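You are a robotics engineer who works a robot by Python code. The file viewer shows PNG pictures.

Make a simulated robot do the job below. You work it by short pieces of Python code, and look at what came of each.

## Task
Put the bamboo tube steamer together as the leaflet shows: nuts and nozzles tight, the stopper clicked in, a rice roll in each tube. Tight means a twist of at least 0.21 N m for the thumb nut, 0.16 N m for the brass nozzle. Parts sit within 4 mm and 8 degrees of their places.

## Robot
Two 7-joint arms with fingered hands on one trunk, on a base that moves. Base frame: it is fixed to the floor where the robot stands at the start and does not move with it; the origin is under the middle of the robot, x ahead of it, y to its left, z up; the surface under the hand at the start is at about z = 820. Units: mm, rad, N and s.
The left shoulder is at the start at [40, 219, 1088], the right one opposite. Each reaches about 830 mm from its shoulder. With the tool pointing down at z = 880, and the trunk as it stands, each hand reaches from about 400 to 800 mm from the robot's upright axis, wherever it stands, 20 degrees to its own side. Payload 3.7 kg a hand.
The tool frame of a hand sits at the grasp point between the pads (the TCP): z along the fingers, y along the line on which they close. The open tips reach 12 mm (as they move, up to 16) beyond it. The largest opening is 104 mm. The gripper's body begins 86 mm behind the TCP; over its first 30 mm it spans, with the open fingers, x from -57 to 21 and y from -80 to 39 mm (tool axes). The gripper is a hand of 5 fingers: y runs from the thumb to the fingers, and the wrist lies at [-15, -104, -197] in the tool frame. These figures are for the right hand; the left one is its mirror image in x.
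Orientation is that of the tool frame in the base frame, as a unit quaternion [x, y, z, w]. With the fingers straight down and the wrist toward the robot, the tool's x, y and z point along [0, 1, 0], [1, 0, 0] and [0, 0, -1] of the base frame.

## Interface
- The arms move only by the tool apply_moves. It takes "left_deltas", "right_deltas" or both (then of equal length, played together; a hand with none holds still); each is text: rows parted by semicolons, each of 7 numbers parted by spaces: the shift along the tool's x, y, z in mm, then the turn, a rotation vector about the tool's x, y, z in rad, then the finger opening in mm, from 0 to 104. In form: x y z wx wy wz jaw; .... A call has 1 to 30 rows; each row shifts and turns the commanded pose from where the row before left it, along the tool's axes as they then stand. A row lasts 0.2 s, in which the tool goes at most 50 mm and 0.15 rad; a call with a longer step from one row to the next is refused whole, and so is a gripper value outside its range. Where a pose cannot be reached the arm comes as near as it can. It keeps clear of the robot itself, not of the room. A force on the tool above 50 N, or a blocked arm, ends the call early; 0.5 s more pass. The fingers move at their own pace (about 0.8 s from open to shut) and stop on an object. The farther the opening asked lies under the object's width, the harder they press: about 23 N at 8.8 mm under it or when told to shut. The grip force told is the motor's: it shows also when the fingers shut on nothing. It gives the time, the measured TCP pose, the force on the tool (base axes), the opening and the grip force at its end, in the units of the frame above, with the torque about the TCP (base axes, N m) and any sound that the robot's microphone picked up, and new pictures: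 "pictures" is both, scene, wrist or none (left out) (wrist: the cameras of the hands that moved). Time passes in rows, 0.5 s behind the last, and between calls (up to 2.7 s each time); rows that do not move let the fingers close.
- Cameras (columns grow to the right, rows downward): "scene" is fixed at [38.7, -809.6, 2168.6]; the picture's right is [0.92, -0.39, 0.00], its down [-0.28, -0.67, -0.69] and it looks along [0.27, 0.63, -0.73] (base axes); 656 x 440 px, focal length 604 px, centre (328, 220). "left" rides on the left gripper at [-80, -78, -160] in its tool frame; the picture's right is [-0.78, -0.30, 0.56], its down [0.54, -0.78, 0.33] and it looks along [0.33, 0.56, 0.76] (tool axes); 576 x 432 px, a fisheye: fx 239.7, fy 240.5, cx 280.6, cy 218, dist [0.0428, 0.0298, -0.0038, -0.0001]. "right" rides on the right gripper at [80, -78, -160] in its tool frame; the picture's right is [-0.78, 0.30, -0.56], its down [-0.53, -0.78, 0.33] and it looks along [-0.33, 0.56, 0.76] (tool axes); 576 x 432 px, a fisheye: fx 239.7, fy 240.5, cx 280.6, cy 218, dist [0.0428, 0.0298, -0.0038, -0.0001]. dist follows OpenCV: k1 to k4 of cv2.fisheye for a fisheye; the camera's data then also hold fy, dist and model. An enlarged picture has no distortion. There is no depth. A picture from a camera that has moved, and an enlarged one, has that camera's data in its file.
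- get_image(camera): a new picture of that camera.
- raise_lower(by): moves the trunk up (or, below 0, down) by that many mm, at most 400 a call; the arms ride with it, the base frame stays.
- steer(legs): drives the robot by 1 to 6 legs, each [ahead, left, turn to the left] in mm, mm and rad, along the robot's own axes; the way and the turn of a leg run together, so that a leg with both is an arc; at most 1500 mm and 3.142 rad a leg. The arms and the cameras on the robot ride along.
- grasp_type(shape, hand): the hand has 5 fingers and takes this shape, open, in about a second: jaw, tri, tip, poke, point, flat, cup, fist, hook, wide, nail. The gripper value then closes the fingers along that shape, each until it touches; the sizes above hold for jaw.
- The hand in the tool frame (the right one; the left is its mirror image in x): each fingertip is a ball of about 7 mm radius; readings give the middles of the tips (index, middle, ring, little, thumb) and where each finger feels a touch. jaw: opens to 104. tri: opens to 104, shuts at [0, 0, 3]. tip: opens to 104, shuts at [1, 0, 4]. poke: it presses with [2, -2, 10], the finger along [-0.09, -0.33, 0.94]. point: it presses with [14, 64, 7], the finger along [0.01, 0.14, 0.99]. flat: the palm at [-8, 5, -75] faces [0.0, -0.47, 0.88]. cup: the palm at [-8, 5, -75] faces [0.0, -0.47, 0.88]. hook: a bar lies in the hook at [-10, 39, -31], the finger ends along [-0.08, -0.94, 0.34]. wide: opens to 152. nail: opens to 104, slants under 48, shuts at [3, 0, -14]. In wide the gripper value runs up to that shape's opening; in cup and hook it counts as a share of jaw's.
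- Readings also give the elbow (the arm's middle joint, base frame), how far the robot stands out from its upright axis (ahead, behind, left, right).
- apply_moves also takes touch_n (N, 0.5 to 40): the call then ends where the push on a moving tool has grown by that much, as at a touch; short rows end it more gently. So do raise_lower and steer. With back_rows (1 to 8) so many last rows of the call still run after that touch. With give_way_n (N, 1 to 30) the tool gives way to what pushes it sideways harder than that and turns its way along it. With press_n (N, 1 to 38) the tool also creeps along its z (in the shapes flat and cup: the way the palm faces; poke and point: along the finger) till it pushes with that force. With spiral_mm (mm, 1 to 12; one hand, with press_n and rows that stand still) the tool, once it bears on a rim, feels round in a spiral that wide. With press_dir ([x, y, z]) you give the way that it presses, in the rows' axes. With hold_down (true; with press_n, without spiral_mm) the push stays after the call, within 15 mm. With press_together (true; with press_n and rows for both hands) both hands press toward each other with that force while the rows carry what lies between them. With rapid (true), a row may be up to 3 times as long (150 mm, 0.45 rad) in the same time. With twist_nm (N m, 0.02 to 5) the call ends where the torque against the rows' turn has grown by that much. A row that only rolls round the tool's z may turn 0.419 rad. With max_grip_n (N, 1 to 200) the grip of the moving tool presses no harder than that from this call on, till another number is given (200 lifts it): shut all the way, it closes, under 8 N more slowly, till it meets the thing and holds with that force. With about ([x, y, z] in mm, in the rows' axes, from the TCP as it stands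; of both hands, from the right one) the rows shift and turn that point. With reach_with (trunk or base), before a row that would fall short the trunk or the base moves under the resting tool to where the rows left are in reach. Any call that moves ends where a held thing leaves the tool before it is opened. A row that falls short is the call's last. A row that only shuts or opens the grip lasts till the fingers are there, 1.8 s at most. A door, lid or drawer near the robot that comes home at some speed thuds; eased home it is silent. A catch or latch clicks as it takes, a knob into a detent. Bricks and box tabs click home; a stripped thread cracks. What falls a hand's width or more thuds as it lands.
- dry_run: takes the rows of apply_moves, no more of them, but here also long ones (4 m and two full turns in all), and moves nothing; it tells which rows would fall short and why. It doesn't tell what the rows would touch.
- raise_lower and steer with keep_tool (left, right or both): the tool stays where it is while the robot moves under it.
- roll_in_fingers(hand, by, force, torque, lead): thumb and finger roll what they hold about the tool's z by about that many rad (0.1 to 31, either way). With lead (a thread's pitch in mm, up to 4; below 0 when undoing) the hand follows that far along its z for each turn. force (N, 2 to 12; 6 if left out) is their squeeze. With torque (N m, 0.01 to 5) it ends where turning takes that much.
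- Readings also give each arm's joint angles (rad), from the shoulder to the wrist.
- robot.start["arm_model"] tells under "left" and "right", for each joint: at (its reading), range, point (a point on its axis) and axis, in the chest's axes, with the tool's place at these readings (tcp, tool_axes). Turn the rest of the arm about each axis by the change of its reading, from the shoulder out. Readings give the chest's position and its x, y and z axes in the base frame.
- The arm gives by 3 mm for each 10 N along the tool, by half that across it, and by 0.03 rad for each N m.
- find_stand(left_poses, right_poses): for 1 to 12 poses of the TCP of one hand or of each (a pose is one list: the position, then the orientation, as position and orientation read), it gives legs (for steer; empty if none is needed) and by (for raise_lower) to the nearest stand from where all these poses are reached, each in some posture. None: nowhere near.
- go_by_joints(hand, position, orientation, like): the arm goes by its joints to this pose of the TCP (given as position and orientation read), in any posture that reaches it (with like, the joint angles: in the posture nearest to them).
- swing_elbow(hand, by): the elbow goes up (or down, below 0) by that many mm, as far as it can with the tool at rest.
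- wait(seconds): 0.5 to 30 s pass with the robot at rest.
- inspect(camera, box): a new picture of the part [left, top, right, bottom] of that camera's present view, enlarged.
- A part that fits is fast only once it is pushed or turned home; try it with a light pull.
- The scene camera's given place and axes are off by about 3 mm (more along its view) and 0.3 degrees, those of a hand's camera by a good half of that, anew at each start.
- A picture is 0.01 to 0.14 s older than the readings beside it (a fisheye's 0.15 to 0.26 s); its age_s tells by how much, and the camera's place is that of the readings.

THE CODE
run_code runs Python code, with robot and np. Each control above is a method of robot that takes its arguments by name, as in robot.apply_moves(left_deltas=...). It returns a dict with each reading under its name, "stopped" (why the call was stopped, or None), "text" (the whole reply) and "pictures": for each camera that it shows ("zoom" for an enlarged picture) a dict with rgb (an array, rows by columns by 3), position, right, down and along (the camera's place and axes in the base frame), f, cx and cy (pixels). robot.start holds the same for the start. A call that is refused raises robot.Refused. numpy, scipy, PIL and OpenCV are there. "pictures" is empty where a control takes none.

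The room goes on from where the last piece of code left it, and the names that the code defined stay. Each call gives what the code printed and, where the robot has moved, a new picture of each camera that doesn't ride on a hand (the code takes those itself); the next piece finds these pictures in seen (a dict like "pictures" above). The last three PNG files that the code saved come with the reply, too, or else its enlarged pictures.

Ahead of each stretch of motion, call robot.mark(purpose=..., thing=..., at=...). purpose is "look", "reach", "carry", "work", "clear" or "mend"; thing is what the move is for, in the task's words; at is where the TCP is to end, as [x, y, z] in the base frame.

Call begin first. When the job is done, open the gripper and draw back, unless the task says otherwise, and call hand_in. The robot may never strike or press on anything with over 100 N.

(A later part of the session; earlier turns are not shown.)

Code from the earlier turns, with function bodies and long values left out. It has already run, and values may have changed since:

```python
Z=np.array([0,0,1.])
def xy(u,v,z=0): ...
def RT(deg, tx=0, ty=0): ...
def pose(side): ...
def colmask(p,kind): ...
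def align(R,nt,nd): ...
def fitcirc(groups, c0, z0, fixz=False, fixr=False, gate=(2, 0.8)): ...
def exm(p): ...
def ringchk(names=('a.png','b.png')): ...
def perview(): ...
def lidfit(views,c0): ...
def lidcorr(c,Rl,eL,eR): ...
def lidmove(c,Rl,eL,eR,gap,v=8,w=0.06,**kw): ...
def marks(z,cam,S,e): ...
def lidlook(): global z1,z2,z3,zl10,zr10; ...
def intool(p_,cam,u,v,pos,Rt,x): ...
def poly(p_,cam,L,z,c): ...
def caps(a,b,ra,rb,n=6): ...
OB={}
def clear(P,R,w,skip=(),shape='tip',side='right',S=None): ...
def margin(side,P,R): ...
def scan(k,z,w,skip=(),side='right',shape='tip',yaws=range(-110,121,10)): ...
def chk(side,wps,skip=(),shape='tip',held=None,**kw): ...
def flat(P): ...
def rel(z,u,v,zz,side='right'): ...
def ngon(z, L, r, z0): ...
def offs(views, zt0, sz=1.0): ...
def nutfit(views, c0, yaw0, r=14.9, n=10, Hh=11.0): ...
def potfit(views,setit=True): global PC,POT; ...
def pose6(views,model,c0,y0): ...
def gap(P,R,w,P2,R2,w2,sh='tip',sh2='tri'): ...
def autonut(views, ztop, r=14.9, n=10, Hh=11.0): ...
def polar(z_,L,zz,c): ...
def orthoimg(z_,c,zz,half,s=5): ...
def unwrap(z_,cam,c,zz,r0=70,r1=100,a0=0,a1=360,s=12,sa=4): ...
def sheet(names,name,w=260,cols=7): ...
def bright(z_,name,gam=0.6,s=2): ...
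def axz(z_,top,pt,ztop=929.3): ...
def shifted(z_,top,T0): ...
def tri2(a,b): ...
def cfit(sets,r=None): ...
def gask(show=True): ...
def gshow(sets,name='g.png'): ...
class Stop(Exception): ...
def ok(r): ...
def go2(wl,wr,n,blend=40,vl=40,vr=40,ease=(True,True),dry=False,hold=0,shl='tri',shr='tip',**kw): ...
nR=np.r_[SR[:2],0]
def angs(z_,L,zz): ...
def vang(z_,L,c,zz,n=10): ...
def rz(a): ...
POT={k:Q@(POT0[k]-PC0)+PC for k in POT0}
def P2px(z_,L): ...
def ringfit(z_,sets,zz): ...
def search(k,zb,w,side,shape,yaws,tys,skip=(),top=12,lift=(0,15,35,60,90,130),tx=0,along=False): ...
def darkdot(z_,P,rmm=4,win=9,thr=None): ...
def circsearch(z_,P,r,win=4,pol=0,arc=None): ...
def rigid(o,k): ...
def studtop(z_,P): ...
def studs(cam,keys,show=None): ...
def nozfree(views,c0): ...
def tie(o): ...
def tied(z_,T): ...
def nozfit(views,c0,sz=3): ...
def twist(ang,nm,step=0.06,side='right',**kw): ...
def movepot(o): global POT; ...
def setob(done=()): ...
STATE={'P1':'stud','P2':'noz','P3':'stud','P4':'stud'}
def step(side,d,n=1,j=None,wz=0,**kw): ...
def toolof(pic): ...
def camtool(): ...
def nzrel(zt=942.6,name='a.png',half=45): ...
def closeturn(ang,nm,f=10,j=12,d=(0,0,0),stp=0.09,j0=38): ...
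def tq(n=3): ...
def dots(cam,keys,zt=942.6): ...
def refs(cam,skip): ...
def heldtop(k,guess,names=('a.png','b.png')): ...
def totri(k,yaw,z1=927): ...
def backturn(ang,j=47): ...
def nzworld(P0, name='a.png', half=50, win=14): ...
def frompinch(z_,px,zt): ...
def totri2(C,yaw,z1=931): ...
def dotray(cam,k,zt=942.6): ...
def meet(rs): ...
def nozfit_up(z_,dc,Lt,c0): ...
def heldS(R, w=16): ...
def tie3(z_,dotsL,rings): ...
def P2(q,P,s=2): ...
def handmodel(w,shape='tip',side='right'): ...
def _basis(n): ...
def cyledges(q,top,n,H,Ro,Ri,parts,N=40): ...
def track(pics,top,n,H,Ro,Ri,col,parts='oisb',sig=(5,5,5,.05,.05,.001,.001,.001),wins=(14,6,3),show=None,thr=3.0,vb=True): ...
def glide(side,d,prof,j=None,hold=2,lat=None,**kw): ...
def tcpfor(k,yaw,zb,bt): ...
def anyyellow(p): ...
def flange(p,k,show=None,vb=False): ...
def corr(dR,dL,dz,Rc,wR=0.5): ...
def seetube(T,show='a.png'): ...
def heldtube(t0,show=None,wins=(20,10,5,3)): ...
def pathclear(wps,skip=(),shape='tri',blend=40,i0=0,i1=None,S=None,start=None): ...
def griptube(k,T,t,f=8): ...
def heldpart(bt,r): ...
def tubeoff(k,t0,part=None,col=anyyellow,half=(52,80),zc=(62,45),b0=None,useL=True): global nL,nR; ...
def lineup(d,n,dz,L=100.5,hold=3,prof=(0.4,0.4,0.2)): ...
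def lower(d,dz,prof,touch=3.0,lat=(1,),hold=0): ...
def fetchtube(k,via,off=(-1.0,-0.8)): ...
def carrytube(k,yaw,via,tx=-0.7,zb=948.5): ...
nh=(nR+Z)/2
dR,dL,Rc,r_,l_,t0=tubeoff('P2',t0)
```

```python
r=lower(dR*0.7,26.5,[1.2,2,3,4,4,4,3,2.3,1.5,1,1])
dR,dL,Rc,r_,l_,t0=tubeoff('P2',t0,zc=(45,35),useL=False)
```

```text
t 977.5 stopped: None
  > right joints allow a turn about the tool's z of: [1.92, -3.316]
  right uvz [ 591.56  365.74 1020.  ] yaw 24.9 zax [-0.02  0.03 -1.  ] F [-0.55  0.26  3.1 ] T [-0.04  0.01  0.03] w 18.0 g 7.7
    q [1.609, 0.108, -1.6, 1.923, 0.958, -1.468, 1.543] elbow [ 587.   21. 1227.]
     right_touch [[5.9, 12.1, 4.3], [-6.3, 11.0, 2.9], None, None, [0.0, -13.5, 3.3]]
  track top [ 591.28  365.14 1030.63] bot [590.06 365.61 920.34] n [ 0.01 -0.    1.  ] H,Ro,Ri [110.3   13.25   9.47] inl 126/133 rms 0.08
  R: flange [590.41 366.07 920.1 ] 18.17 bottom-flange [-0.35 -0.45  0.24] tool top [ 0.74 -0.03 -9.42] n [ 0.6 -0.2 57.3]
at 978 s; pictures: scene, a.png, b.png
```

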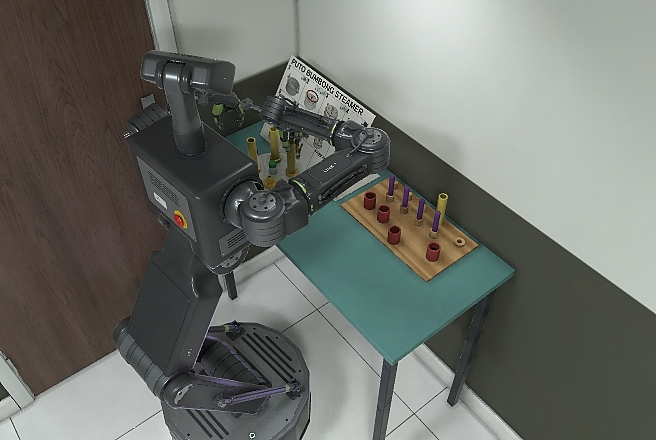

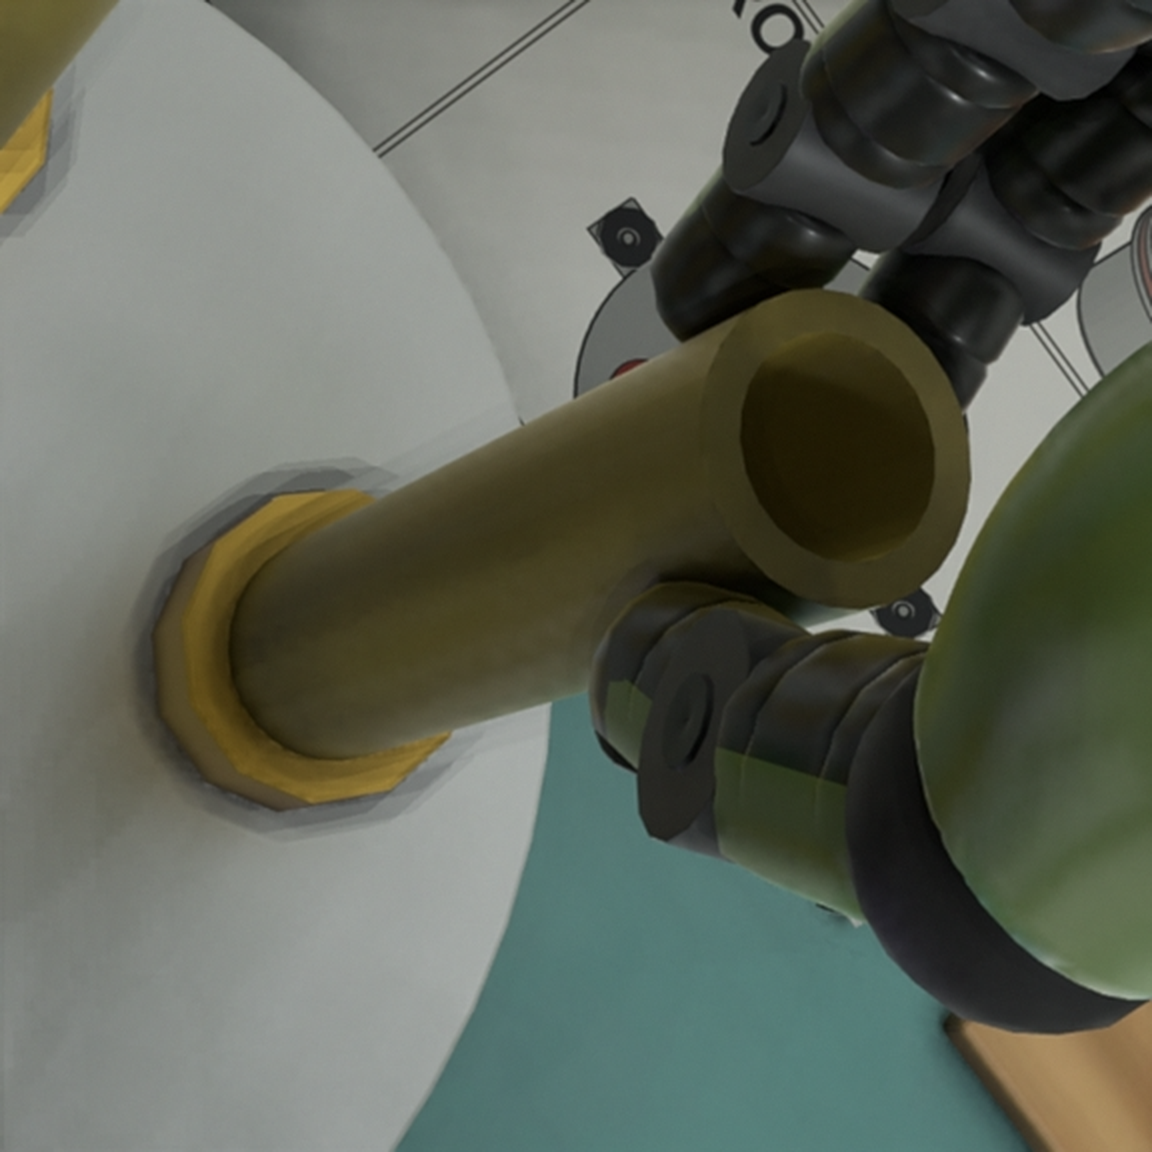

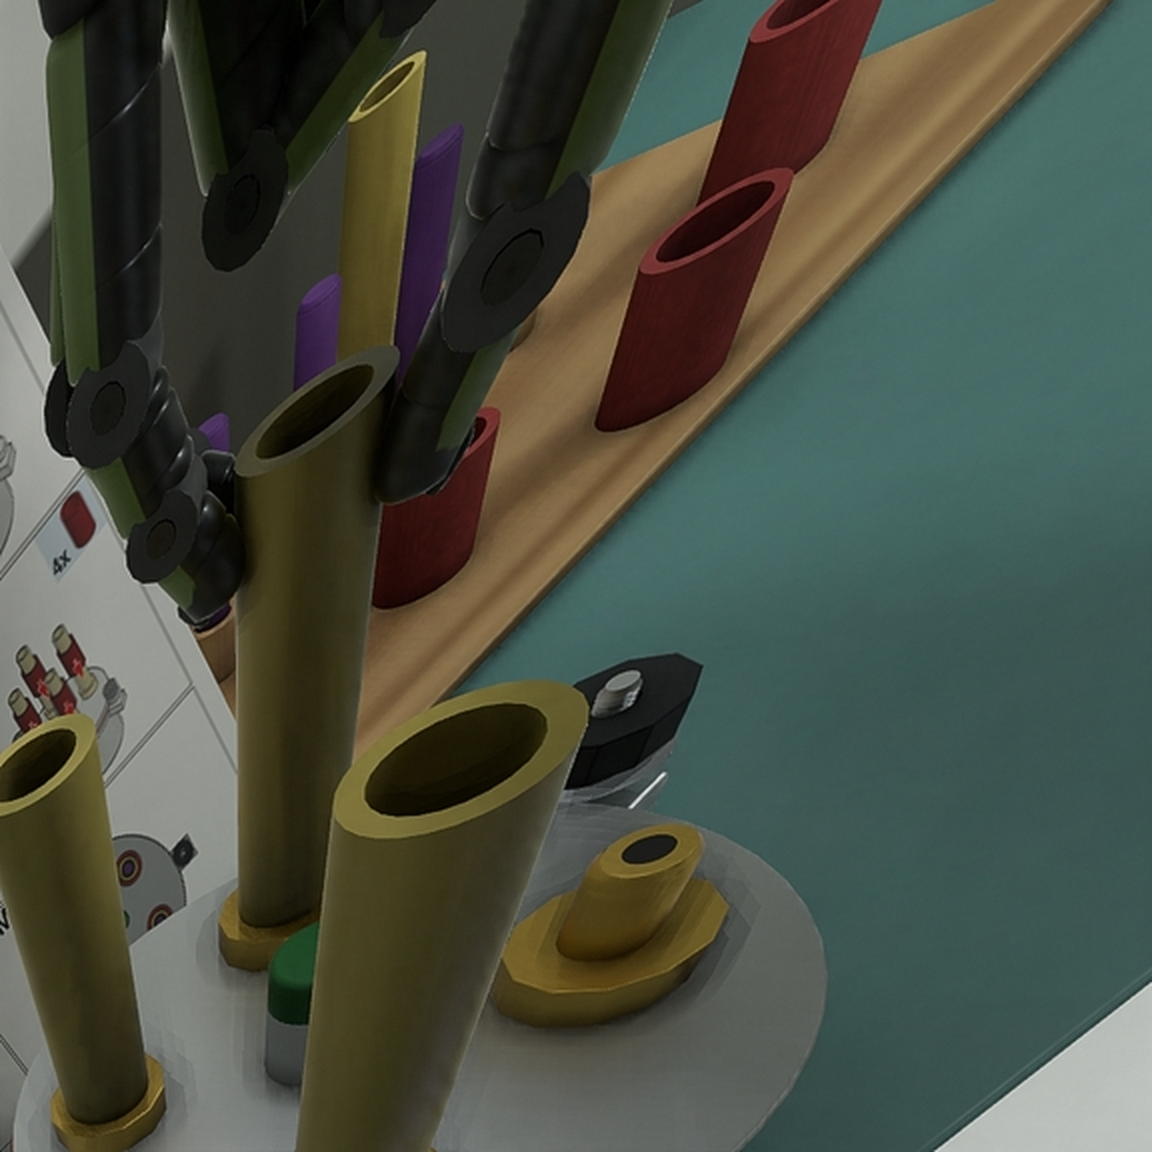

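```python
STATE['P2']='tube'; setob()
OB['peg2']=[(xy(859.6,115,856),8)]; OB['peg3']=[(xy(859.6,51.6,856),8)]
T=fetchtube('T4',[(xy(680,215,1050),RT(-5),43)],off=(0,-0.5))
t=seetube(T)
```

```text
t 978.9 stopped: None
  > right joints allow a turn about the tool's z of: [1.92, -3.316]
  right uvz [ 590.77  365.13 1018.9 ] yaw 24.8 zax [-0.02  0.03 -1.  ] F [ 1.01 -0.48 -0.1 ] T [0.01 0.02 0.01] w 42.8 g 0.0
    q [1.607, 0.11, -1.602, 1.927, 0.956, -1.468, 1.545] elbow [ 587.   21. 1227.]
     right_mean force [0.06, -0.21, 0.74]
  path clear 8.3 wall at [859. -13. 956.]
t 983.8 stopped: None
  > right joints allow a turn about the tool's z of: [1.047, -2.094]
  right uvz [861.1  -13.25 958.5 ] yaw -42.9 zax [ 0.   -0.01 -1.  ] F [-1.01  0.48  0.4 ] T [-0.01 -0.02  0.  ] w 42.8 g 0.1
    q [1.52, 0.639, -1.689, 1.314, 0.909, -1.428, 1.63] elbow [ 552. -143. 1201.]
     right_mean force [-0.11, -0.31, -0.01]
  track top [860.05 -12.62 937.97] bot [860.17 -13.32 827.67] n [-0.    0.01  1.  ] H,Ro,Ri [110.3   13.25   9.47] inl 127/132 rms 0.08
tool [ 0.33 -2.41 20.68] camTCP [861.57 -14.31 958.67]
at 984 s; pictures: scene, a.png
```

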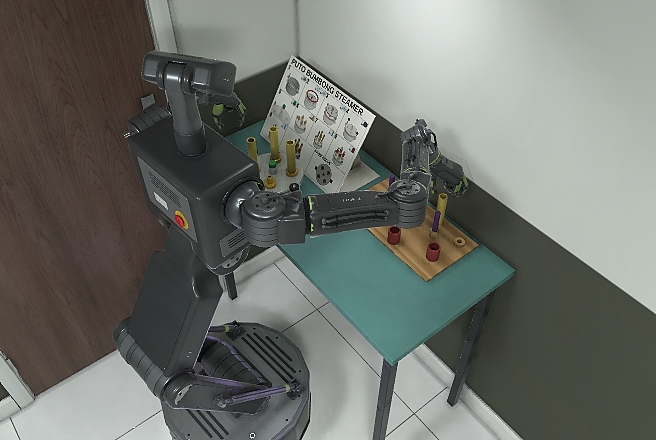

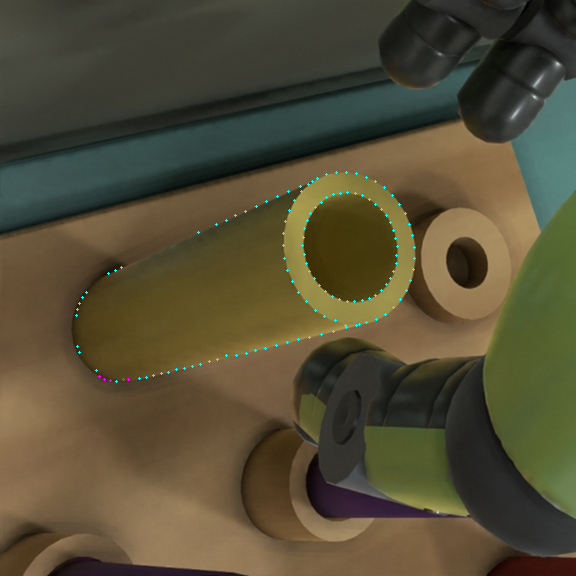

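```python
t0,bt=griptube('T4',T,t+np.array([0,0.5,0]))
```

```text
t 985.1 stopped: None
  > right joints allow a turn about the tool's z of: [0.873, -2.094]
  right uvz [860.83 -11.2  928.  ] yaw -42.7 zax [ 0.   -0.01 -1.  ] F [-0.19  0.05  0.8 ] T [ 0.03 -0.02  0.01] w 42.8 g 0.1
    q [1.464, 0.62, -1.695, 1.286, 0.873, -1.388, 1.658] elbow [ 554. -136. 1185.]
     right_mean force [0.21, 0.22, 0.01]
  track top [860.06 -12.39 937.13] bot [860.18 -12.04 826.83] n [-0. -0.  1.] H,Ro,Ri [110.3   13.25   9.47] inl 117/128 rms 0.07
tool [ -1.4   -0.35 -10.01] camTCP [861.26 -11.67 927.11]
t 986.6 stopped: None
  > right joints allow a turn about the tool's z of: [0.873, -2.094]
  right uvz [860.9  -11.32 928.2 ] yaw -42.7 zax [ 0.   -0.01 -1.  ] F [-0.18  0.47  0.6 ] T [-0.    0.02  0.01] w 19.8 g 6.5
    q [1.464, 0.621, -1.695, 1.286, 0.873, -1.388, 1.658] elbow [ 554. -136. 1185.]
     right_mean force [-0.01, -0.07, -0.13]
     right_touch [[4.6, 11.1, 4.3], [-6.1, 12.5, 4.0], None, None, [0.9, -11.8, 3.0]]
[[9.1, 15.0, 3.3], [-9.0, 15.7, 4.1], [-24.8, -7.3, -62.1], [-36.3, -7.5, -67.5], [-0.6, -17.7, 3.4]]
  track top [861.04 -12.98 938.34] bot [858.89 -12.43 828.06] n [ 0.02 -0.01  1.  ] H,Ro,Ri [110.3   13.25   9.47] inl 127/145 rms 0.10
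tool top [ -1.06   0.66 -11.04] bottom [-1.52 -1.79 99.23]
at 987 s; pictures: scene, a.png
```

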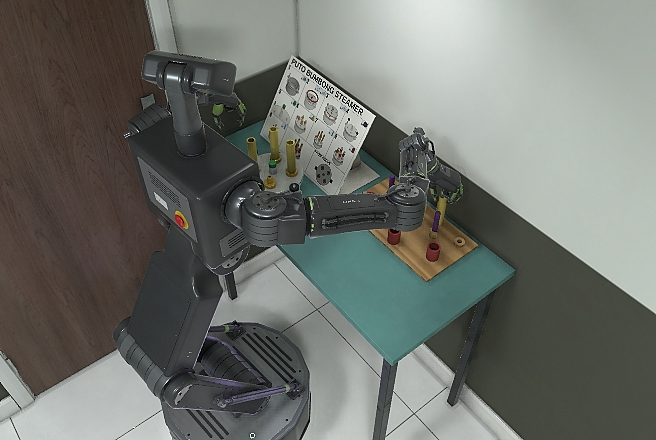

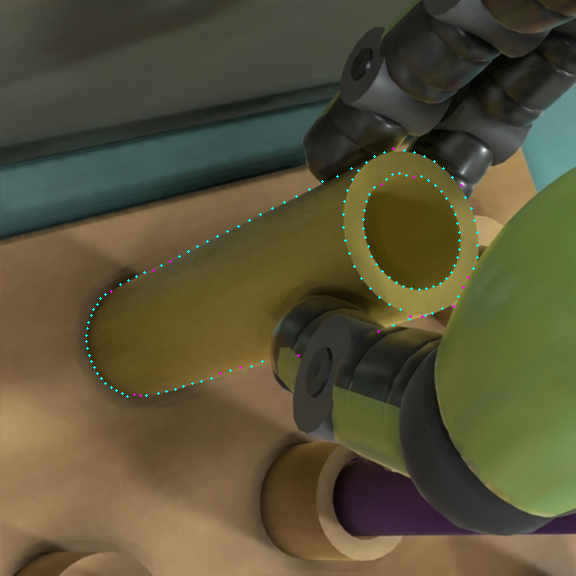

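```python
carrytube('P3',30,[(xy(620,215,1065),RT(5,-0.6))],tx=-1.0)
```

```text
path clear 7.6 wall at [861. -11. 932.]
  path clear 18.4 P3 at [ 516.  352. 1063.]
  gap 141.02973827372406
t 992.4 stopped: None
  > right joints allow a turn about the tool's z of: [1.571, -3.84]
  right uvz [ 508.2   366.61 1048.7 ] yaw 29.8 zax [ 0.01  0.01 -1.  ] F [-0.28 -0.65  0.1 ] T [ 0.03 -0.02  0.02] w 20.1 g 8.1
    q [1.703, 0.01, -1.552, 2.121, 1.04, -1.606, 1.702] elbow [ 580.   49. 1261.]
     right_mean force [0.05, -0.01, -0.13]
     right_touch [[5.9, 10.9, 3.7], [-5.2, 12.4, 3.8], None, None, [0.6, -12.0, 3.7]]
at 992 s; pictures: scene
```

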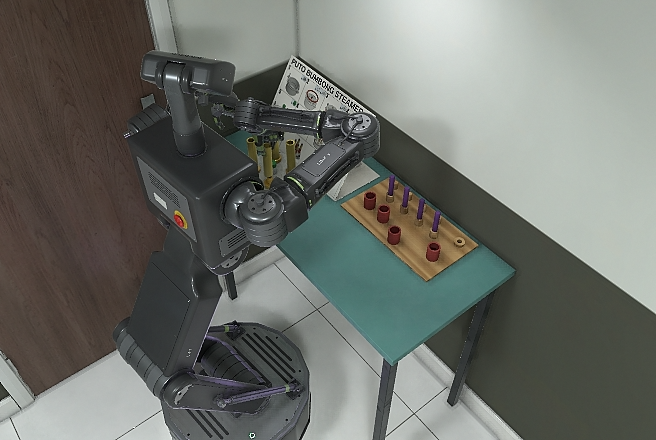

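```python
dR,dL,Rc,r_,l_,t0=tubeoff('P3',t0)
```

```text
track top [ 509.19  365.44 1060.74] bot [506.89 368.16 950.5 ] n [ 0.02 -0.03  1.  ] H,Ro,Ri [110.3   13.25   9.47] inl 135/139 rms 0.07
  R: flange [508.47 364.54 920.1 ] 18.08 bottom-flange [-1.58  3.62 30.4 ] tool top [ -1.21   0.88 -10.97] n [ 1.2 -1.4 57.3]
  track top [ 509.13  361.63 1057.06] bot [508.52 362.3  946.77] n [ 0.01 -0.01  1.  ] H,Ro,Ri [110.3   13.25   9.47] inl 46/60 rms 0.15
  L: flange [508.43 362.81 920.1 ] 18.05 bottom-flange [ 0.08 -0.51 26.67] n [ 0.3 -0.4 57.3]
at 992 s; pictures: a.png, b.png
```

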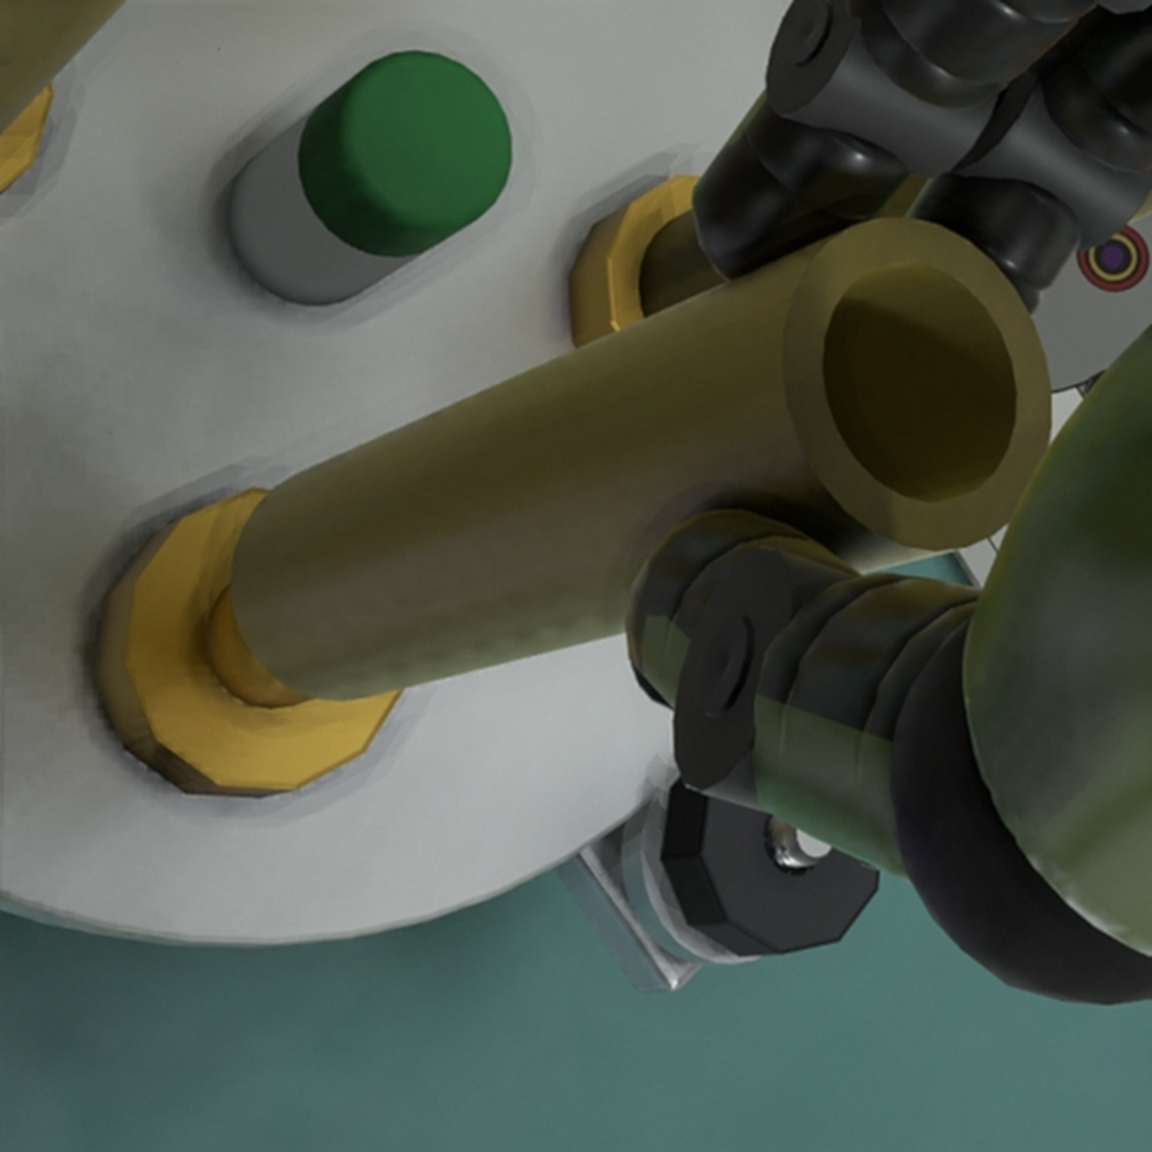

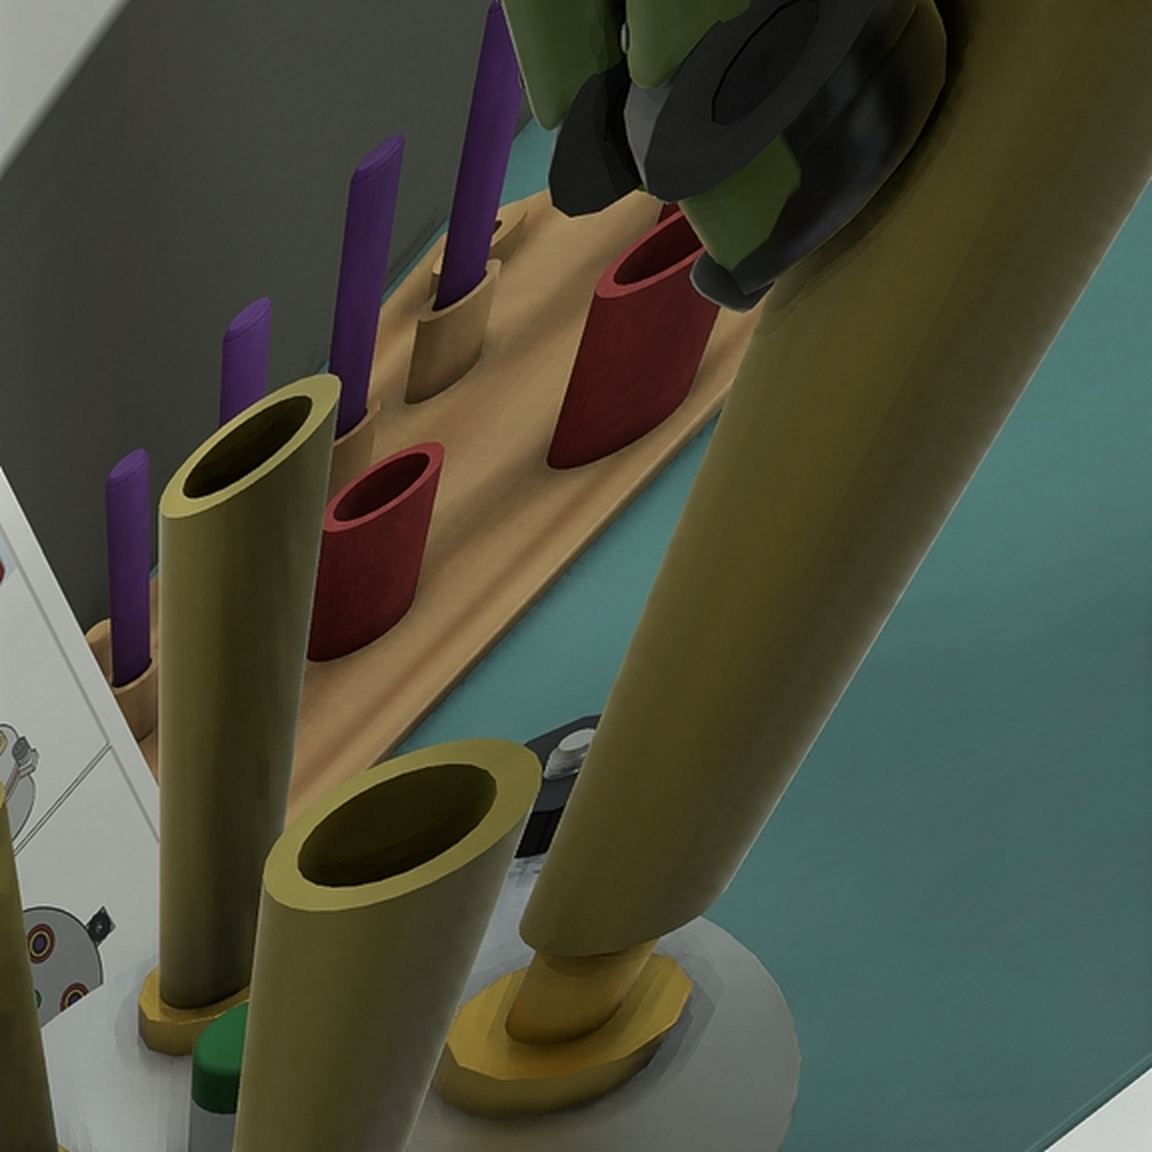

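```python
lineup(dR*0.92,(0.6*nR+0.4*Z),5.3)
dR,dL,Rc,r_,l_,t0=tubeoff('P3',t0)
```

```text
t 993.7 stopped: None
  > right joints allow a turn about the tool's z of: [1.571, -3.84]
  right uvz [ 508.75  364.07 1043.5 ] yaw 29.8 zax [ 0.02 -0.   -1.  ] F [ 0.08  0.29 -0.3 ] T [-0.04  0.02  0.02] w 18.9 g 7.7
    q [1.696, 0.005, -1.571, 2.122, 1.025, -1.607, 1.705] elbow [ 580.   53. 1255.]
     right_mean force [-0.01, 0.12, 0.06]
     right_touch [[6.6, 11.2, 3.9], [-5.9, 11.7, 3.9], None, None, [0.9, -11.8, 1.8]]
  track top [ 510.39  362.92 1053.08] bot [511.18 365.11 942.8 ] n [-0.01 -0.02  1.  ] H,Ro,Ri [110.3   13.25   9.47] inl 136/139 rms 0.07
  R: flange [508.52 363.8  920.1 ] 17.99 bottom-flange [ 2.66  1.31 22.7 ] tool top [ -1.33   0.64 -10.52] n [-0.4 -1.1 57.3]
  track top [ 510.03  359.47 1050.42] bot [512.29 360.08 940.14] n [-0.02 -0.01  1.  ] H,Ro,Ri [110.3   13.25   9.47] inl 44/61 rms 0.12
  L: flange [508.64 362.96 920.1 ] 18.21 bottom-flange [ 3.65 -2.88 20.04] n [-1.2 -0.3 57.3]
at 994 s; pictures: scene, a.png, b.png
```

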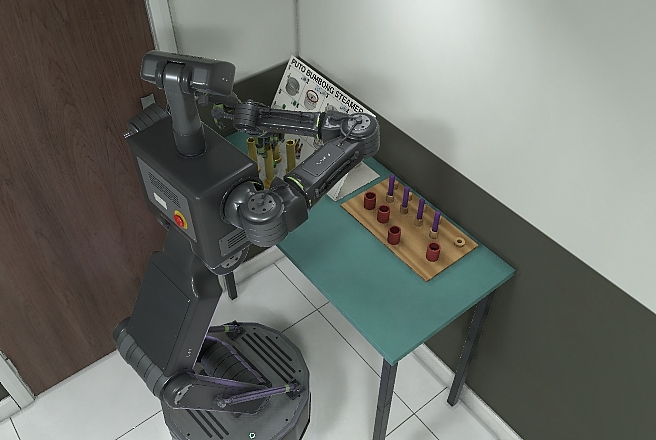

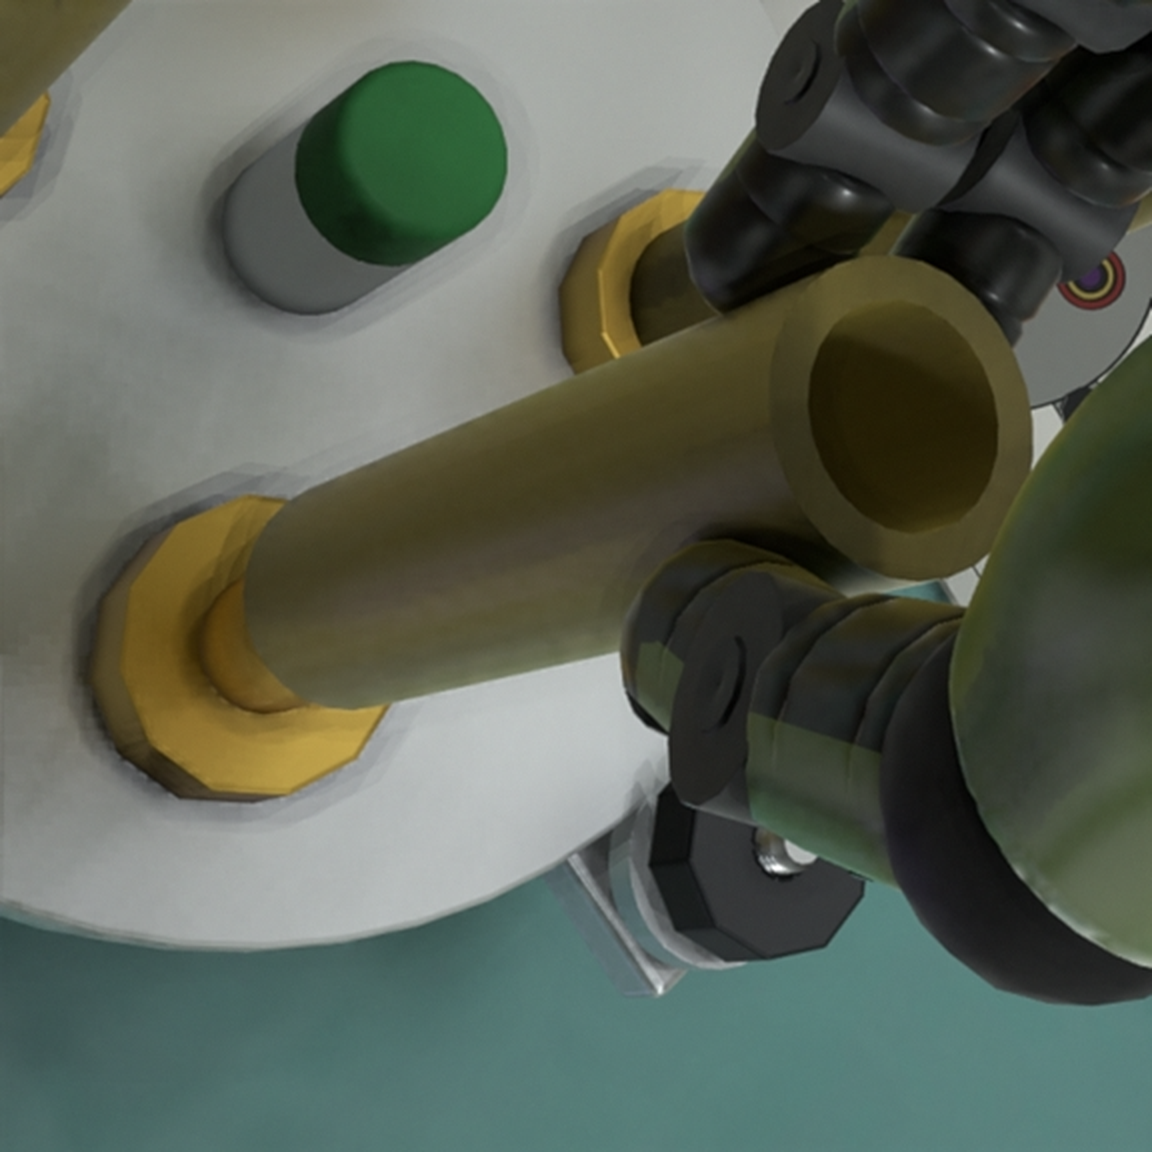

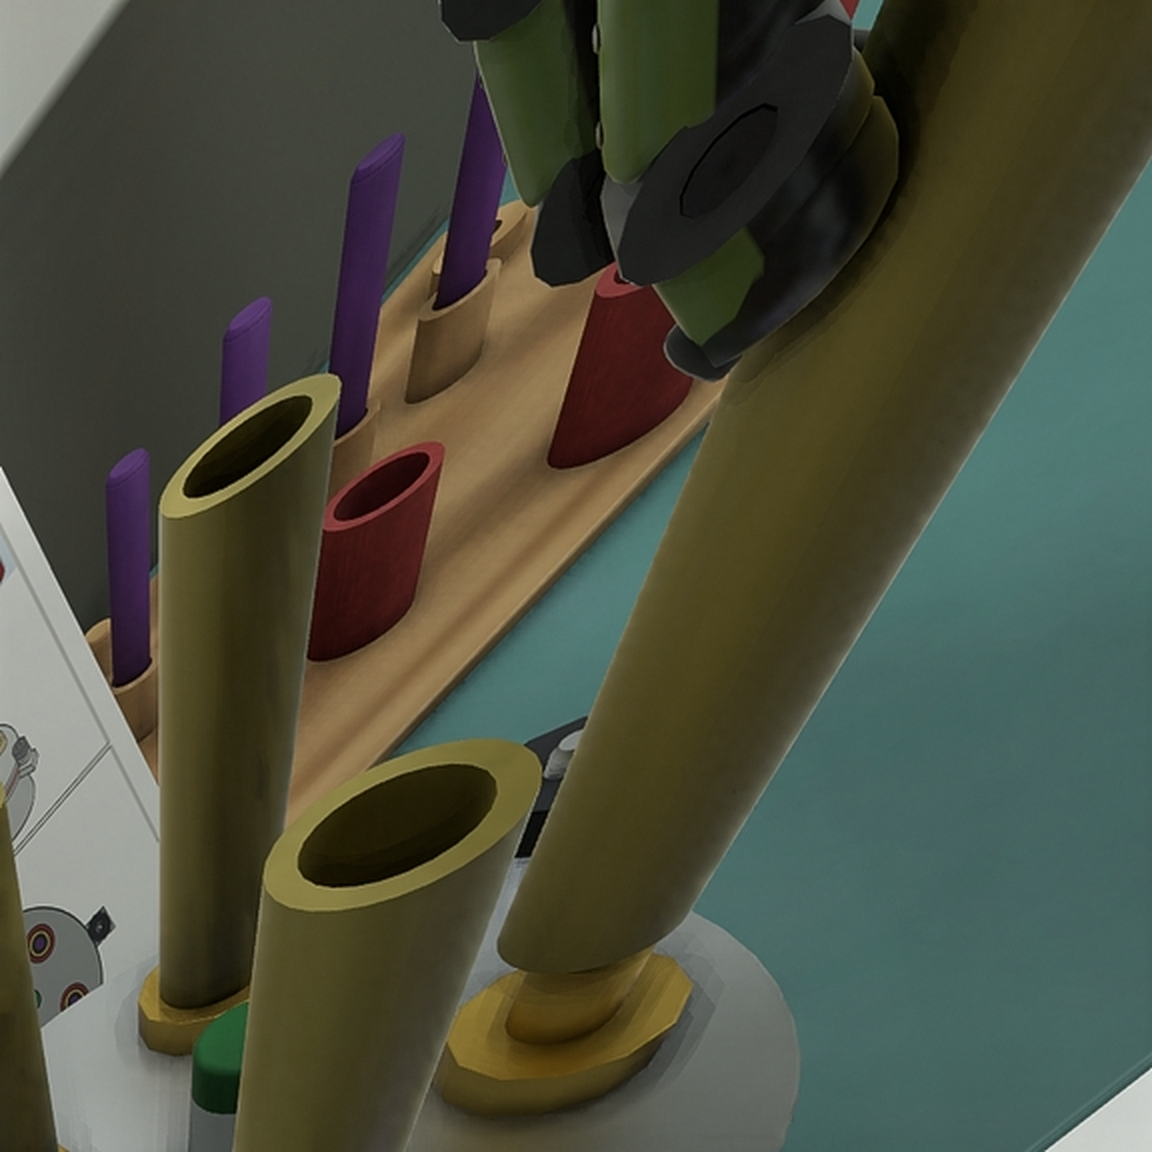

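```python
r=lower(dR*0.85,25.3,[0,0.4,1.2,2,3,4,4,4,2.7,2,1,1],lat=(0.6,0.4))
dR,dL,Rc,r_,l_,t0=tubeoff('P3',t0,zc=(45,35),useL=False)
```

```text
t 996.6 stopped: None
  > right joints allow a turn about the tool's z of: [1.571, -3.84]
  right uvz [ 505.63  361.4  1018.2 ] yaw 29.8 zax [ 0.03 -0.01 -1.  ] F [-0.4   1.56  2.4 ] T [-0.   -0.01  0.  ] w 19.7 g 8.3
    q [1.667, -0.005, -1.642, 2.136, 0.958, -1.592, 1.747] elbow [ 582.   54. 1247.]
     right_touch [[6.7, 11.0, 4.3], [-6.1, 11.6, 4.0], None, None, [-0.2, -11.2, 3.1]]
  track top [ 508.4   360.19 1029.8 ] bot [509.75 362.29 919.53] n [-0.01 -0.02  1.  ] H,Ro,Ri [110.3   13.25   9.47] inl 130/140 rms 0.08
  R: flange [509.75 362.55 920.1 ] 18.07 bottom-flange [-0.   -0.26 -0.57] tool top [ -1.94   0.79 -11.01] n [-0.7 -1.1 57.3]
at 997 s; pictures: scene, a.png, b.png
```

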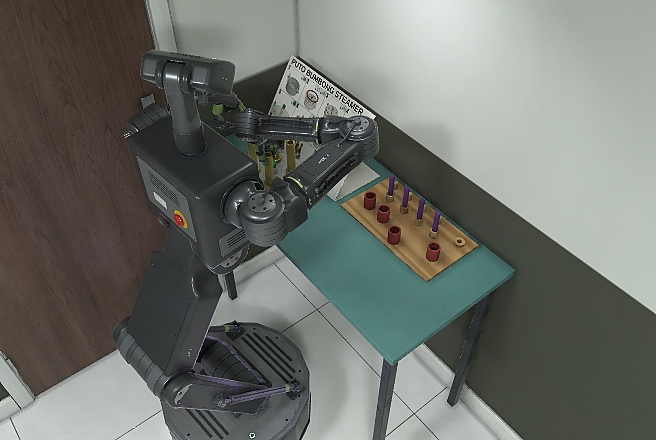

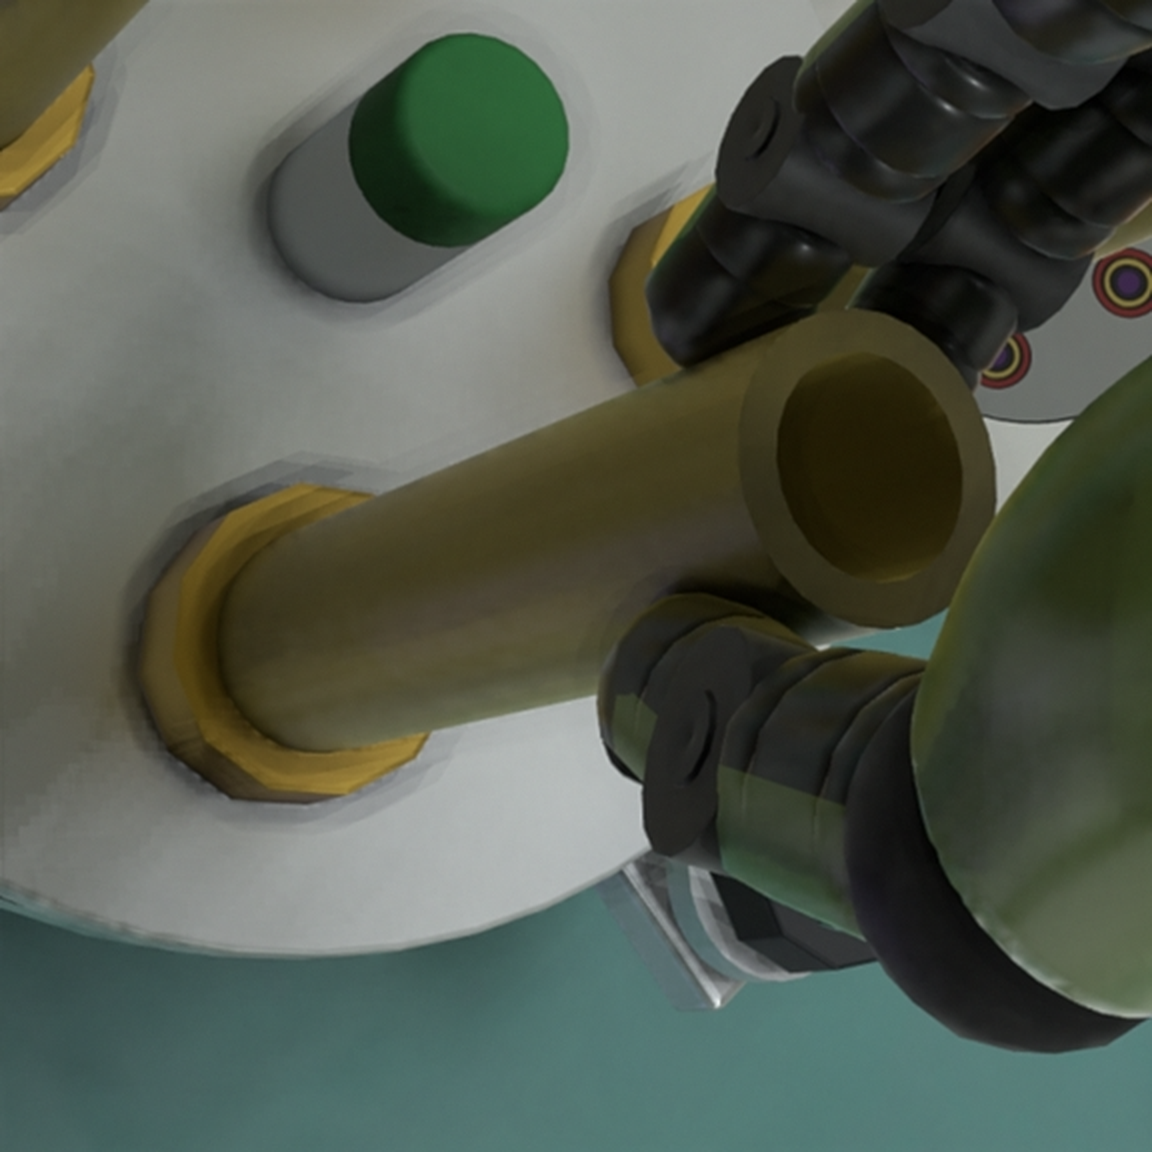

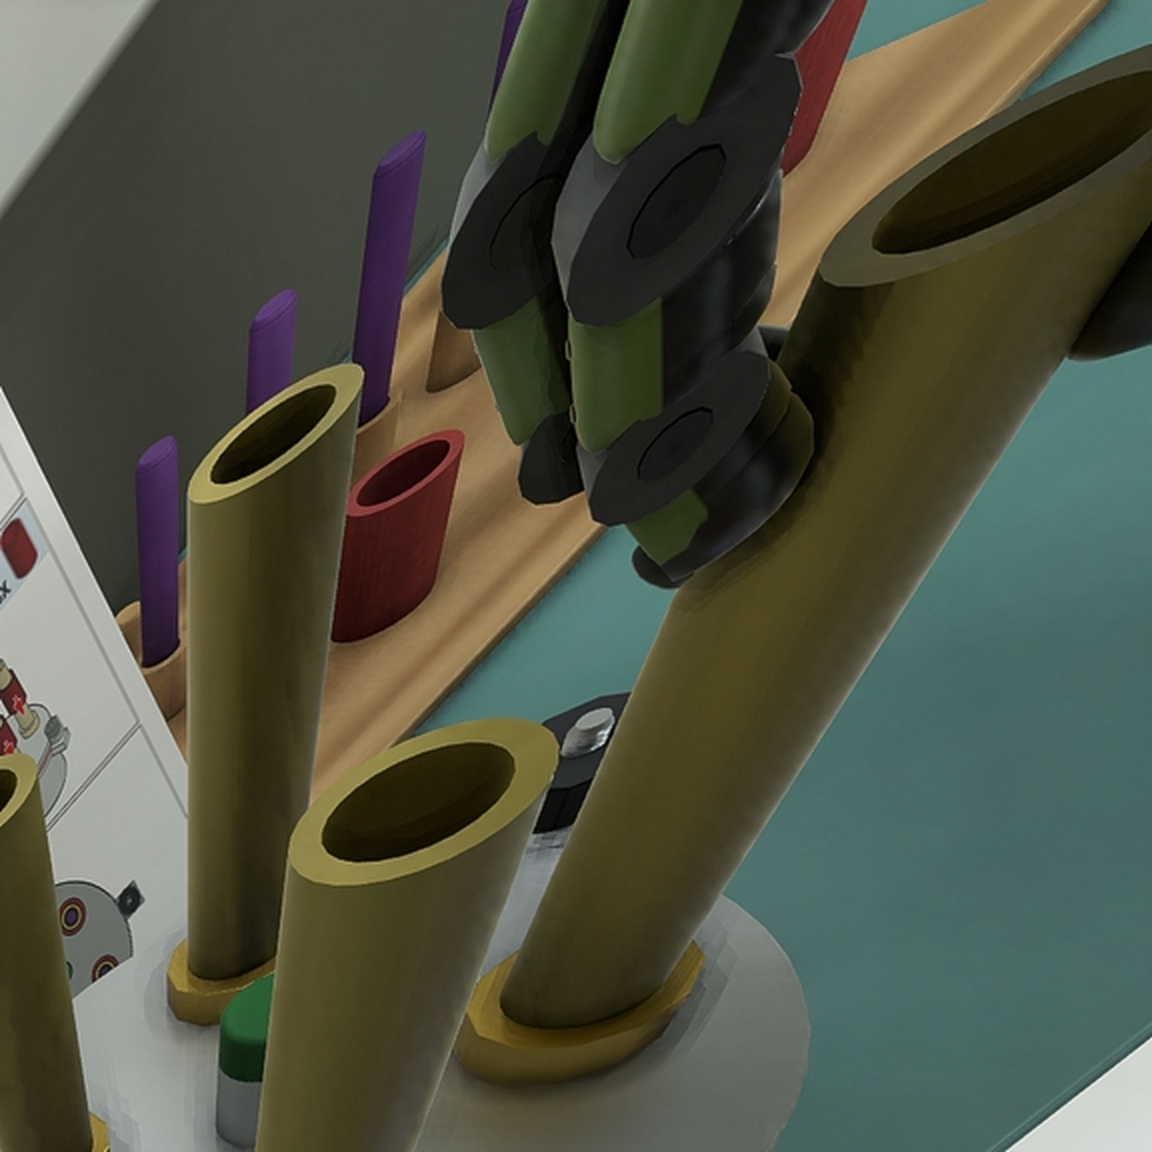

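```python
STATE['P3']='tube'; setob(); OB['peg4']=[(xy(860,-12.4,856),8)]
for k in('S1','S2','S3','S4'): scan(k,869,50,shape='tri',yaws=range(-110,131,10))
print()
for k in('P1','P2','P3','P4'):
    o=[]
    for y in range(-30,171,10):
        P=np.r_[POT[k][:2],0]; c,n_=min(clear(P+Z*zz,RT(y),48,(k,),'tri') for zz in(967,985,1000,1020,1040)); m=min(margin('right',P+Z*967,RT(y)),margin('right',P+Z*1085,RT(y))); g=min(gap(P+Z*zz,RT(y),48,*pose('left'),40,'tri') for zz in(967,1020,1085))
        o.append('%d:%.0f%s(%.2f,g%.0f)'%(y,c,n_,m,g))
    print(k,' '.join(o))
```

```text
S1 right -50:12leaf(0.44) -40:14R1(0.48) -30:12R1(0.50) -20:5R1(0.59) -10:-0R1(0.64) 0:1R1(0.66) 10:7R1(0.64) 20:15R1(0.65) 30:12R1(0.67) 40:6R1(0.71) 50:3R1(0.77) 60:6R1(0.83) 70:8S2(0.79) 80:6S2(0.73) 90:5S2(0.66) 100:7S2(0.58) 110:11S2(0.50) 120:16S2(0.41) 130:22S2(0.31)
S2 right -110:8S1(0.14) -100:6S1(0.20) -90:5S1(0.28) -80:7S1(0.34) -70:11S1(0.35) -60:16S1(0.41) -50:22S1(0.43) -40:19R2(0.48) -30:16R2(0.49) -20:11R2(0.59) -10:5R2(0.56) 0:3R2(0.55) 10:7R2(0.55) 20:15R2(0.57) 30:18R2(0.60) 40:11R2(0.65) 50:8R2(0.71) 60:6S1(0.79) 70:4S1(0.82) 80:2S1(0.76) 90:-1S1(0.69) 100:-2S1(0.62) 110:0S1(0.54) 120:5S1(0.47) 130:12S1(0.39)
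S3 right -110:25S2(0.07) -100:26S2(0.15) -90:29S2(0.23) -80:34S2(0.31) -70:39S2(0.34) -60:46S2(0.40) -50:51S4(0.38) -40:54S4(0.46) -30:51R3(0.42) -20:48R3(0.39) -10:42R3(0.37) 0:37R3(0.38) 10:35R3(0.39) 20:35S2(0.43) 30:31S2(0.47) 40:27S2(0.53) 50:25S2(0.60) 60:23S2(0.68) 70:19S2(0.76) 80:18S2(0.84) 90:19S2(0.78) 100:23S2(0.72) 110:28S2(0.62) 120:35S2(0.57) 130:36S2(0.49)
S4 right -110:30R4(0.28) -100:34R4(0.26) -90:38R4(0.32) -80:43R4(0.37) -70:48R4(0.37) -60:53R4(0.47) -50:55ring(0.48) -40:52ring(0.58) -30:50ring(0.60) -20:46R4(0.59) -10:39R4(0.60) 0:33R4(0.63) 10:29R4(0.67) 20:26R4(0.72) 30:22R4(0.79) 40:15R4(0.82) 50:12R4(0.76) 60:13R4(0.69) 70:18R4(0.62) 80:26R4(0.54) 90:22R4(0.46) 100:17R4(0.38) 110:16R4(0.29) 120:18R4(0.20) 130:23R4(0.11)

P1 -30:11P2(-0.09,g15) -20:10P2(-0.03,g26) -10:12P2(0.03,g38) 0:17P2(0.09,g28) 10:20P4(0.15,g26) 20:19stop(0.21,g33) 30:16stop(0.27,g45) 40:15stop(0.32,g62) 50:15stop(0.36,g81) 60:16stop(0.39,g99) 70:18stop(0.41,g96) 80:22stop(0.42,g90) 90:20P2(0.41,g85) 100:20P2(0.39,g83) 110:22P2(0.36,g82) 120:24P2(0.31,g84) 130:28P2(0.25,g88) 140:27P4(0.17,g92) 150:23P4(0.08,g88) 160:20P4(-0.04,g87) 170:16P4(-1.00,g87)
P2 -30:17stop(0.15,g88) -20:20stop(0.21,g91) -10:22P3(0.26,g86) 0:20P3(0.33,g88) 10:20P3(0.39,g95) 20:22P3(0.46,g108) 30:24P3(0.52,g124) 40:28P3(0.57,g142) 50:27P1(0.60,g162) 60:23P1(0.63,g180) 70:20P1(0.67,g176) 80:16P1(0.68,g171) 90:9P1(0.67,g167) 100:6P1(0.65,g165) 110:8P1(0.62,g165) 120:13P1(0.58,g167) 130:15stop(0.53,g165) 140:15stop(0.47,g164) 150:11P1(0.40,g166) 160:10P1(0.33,g169) 170:12P1(0.26,g169)
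P3 -30:23P2(0.07,g48) -20:20P2(0.10,g49) -10:16P2(0.16,g56) 0:9P2(0.21,g69) 10:6P2(0.26,g86) 20:8P2(0.34,g105) 30:13P2(0.41,g125) 40:15stop(0.39,g144) 50:16P2(0.38,g154) 60:11P2(0.40,g148) 70:10P2(0.42,g144) 80:12P2(0.46,g141) 90:9P4(0.52,g135) 100:6P4(0.58,g130) 110:8P4(0.65,g127) 120:13P4(0.62,g126) 130:21P4(0.58,g127) 140:16P4(0.53,g130) 150:11P4(0.48,g135) 160:10P4(0.42,g132) 170:12P4(0.36,g130)
P4 -30:11P3(-0.14,g-12) -20:10P3(-0.09,g-25) -10:12P3(-0.04,g-26) 0:9P1(0.02,g-12) 10:6P1(0.07,g7) 20:8P1(0.13,g27) 30:13P1(0.19,g46) 40:21P1(0.24,g66) 50:15P1(0.29,g85) 60:11P1(0.34,g80) 70:10P1(0.37,g74) 80:12P1(0.40,g70) 90:18P1(0.41,g66) 100:20P3(0.40,g62) 110:20stop(0.39,g56) 120:17stop(0.36,g52) 130:16stop(0.31,g50) 140:15stop(0.26,g51) 150:16stop(0.20,g55) 160:18stop(0.13,g61) 170:21stop(0.06,g57)
at 997 s; pictures: none, as the robot has not moved
```

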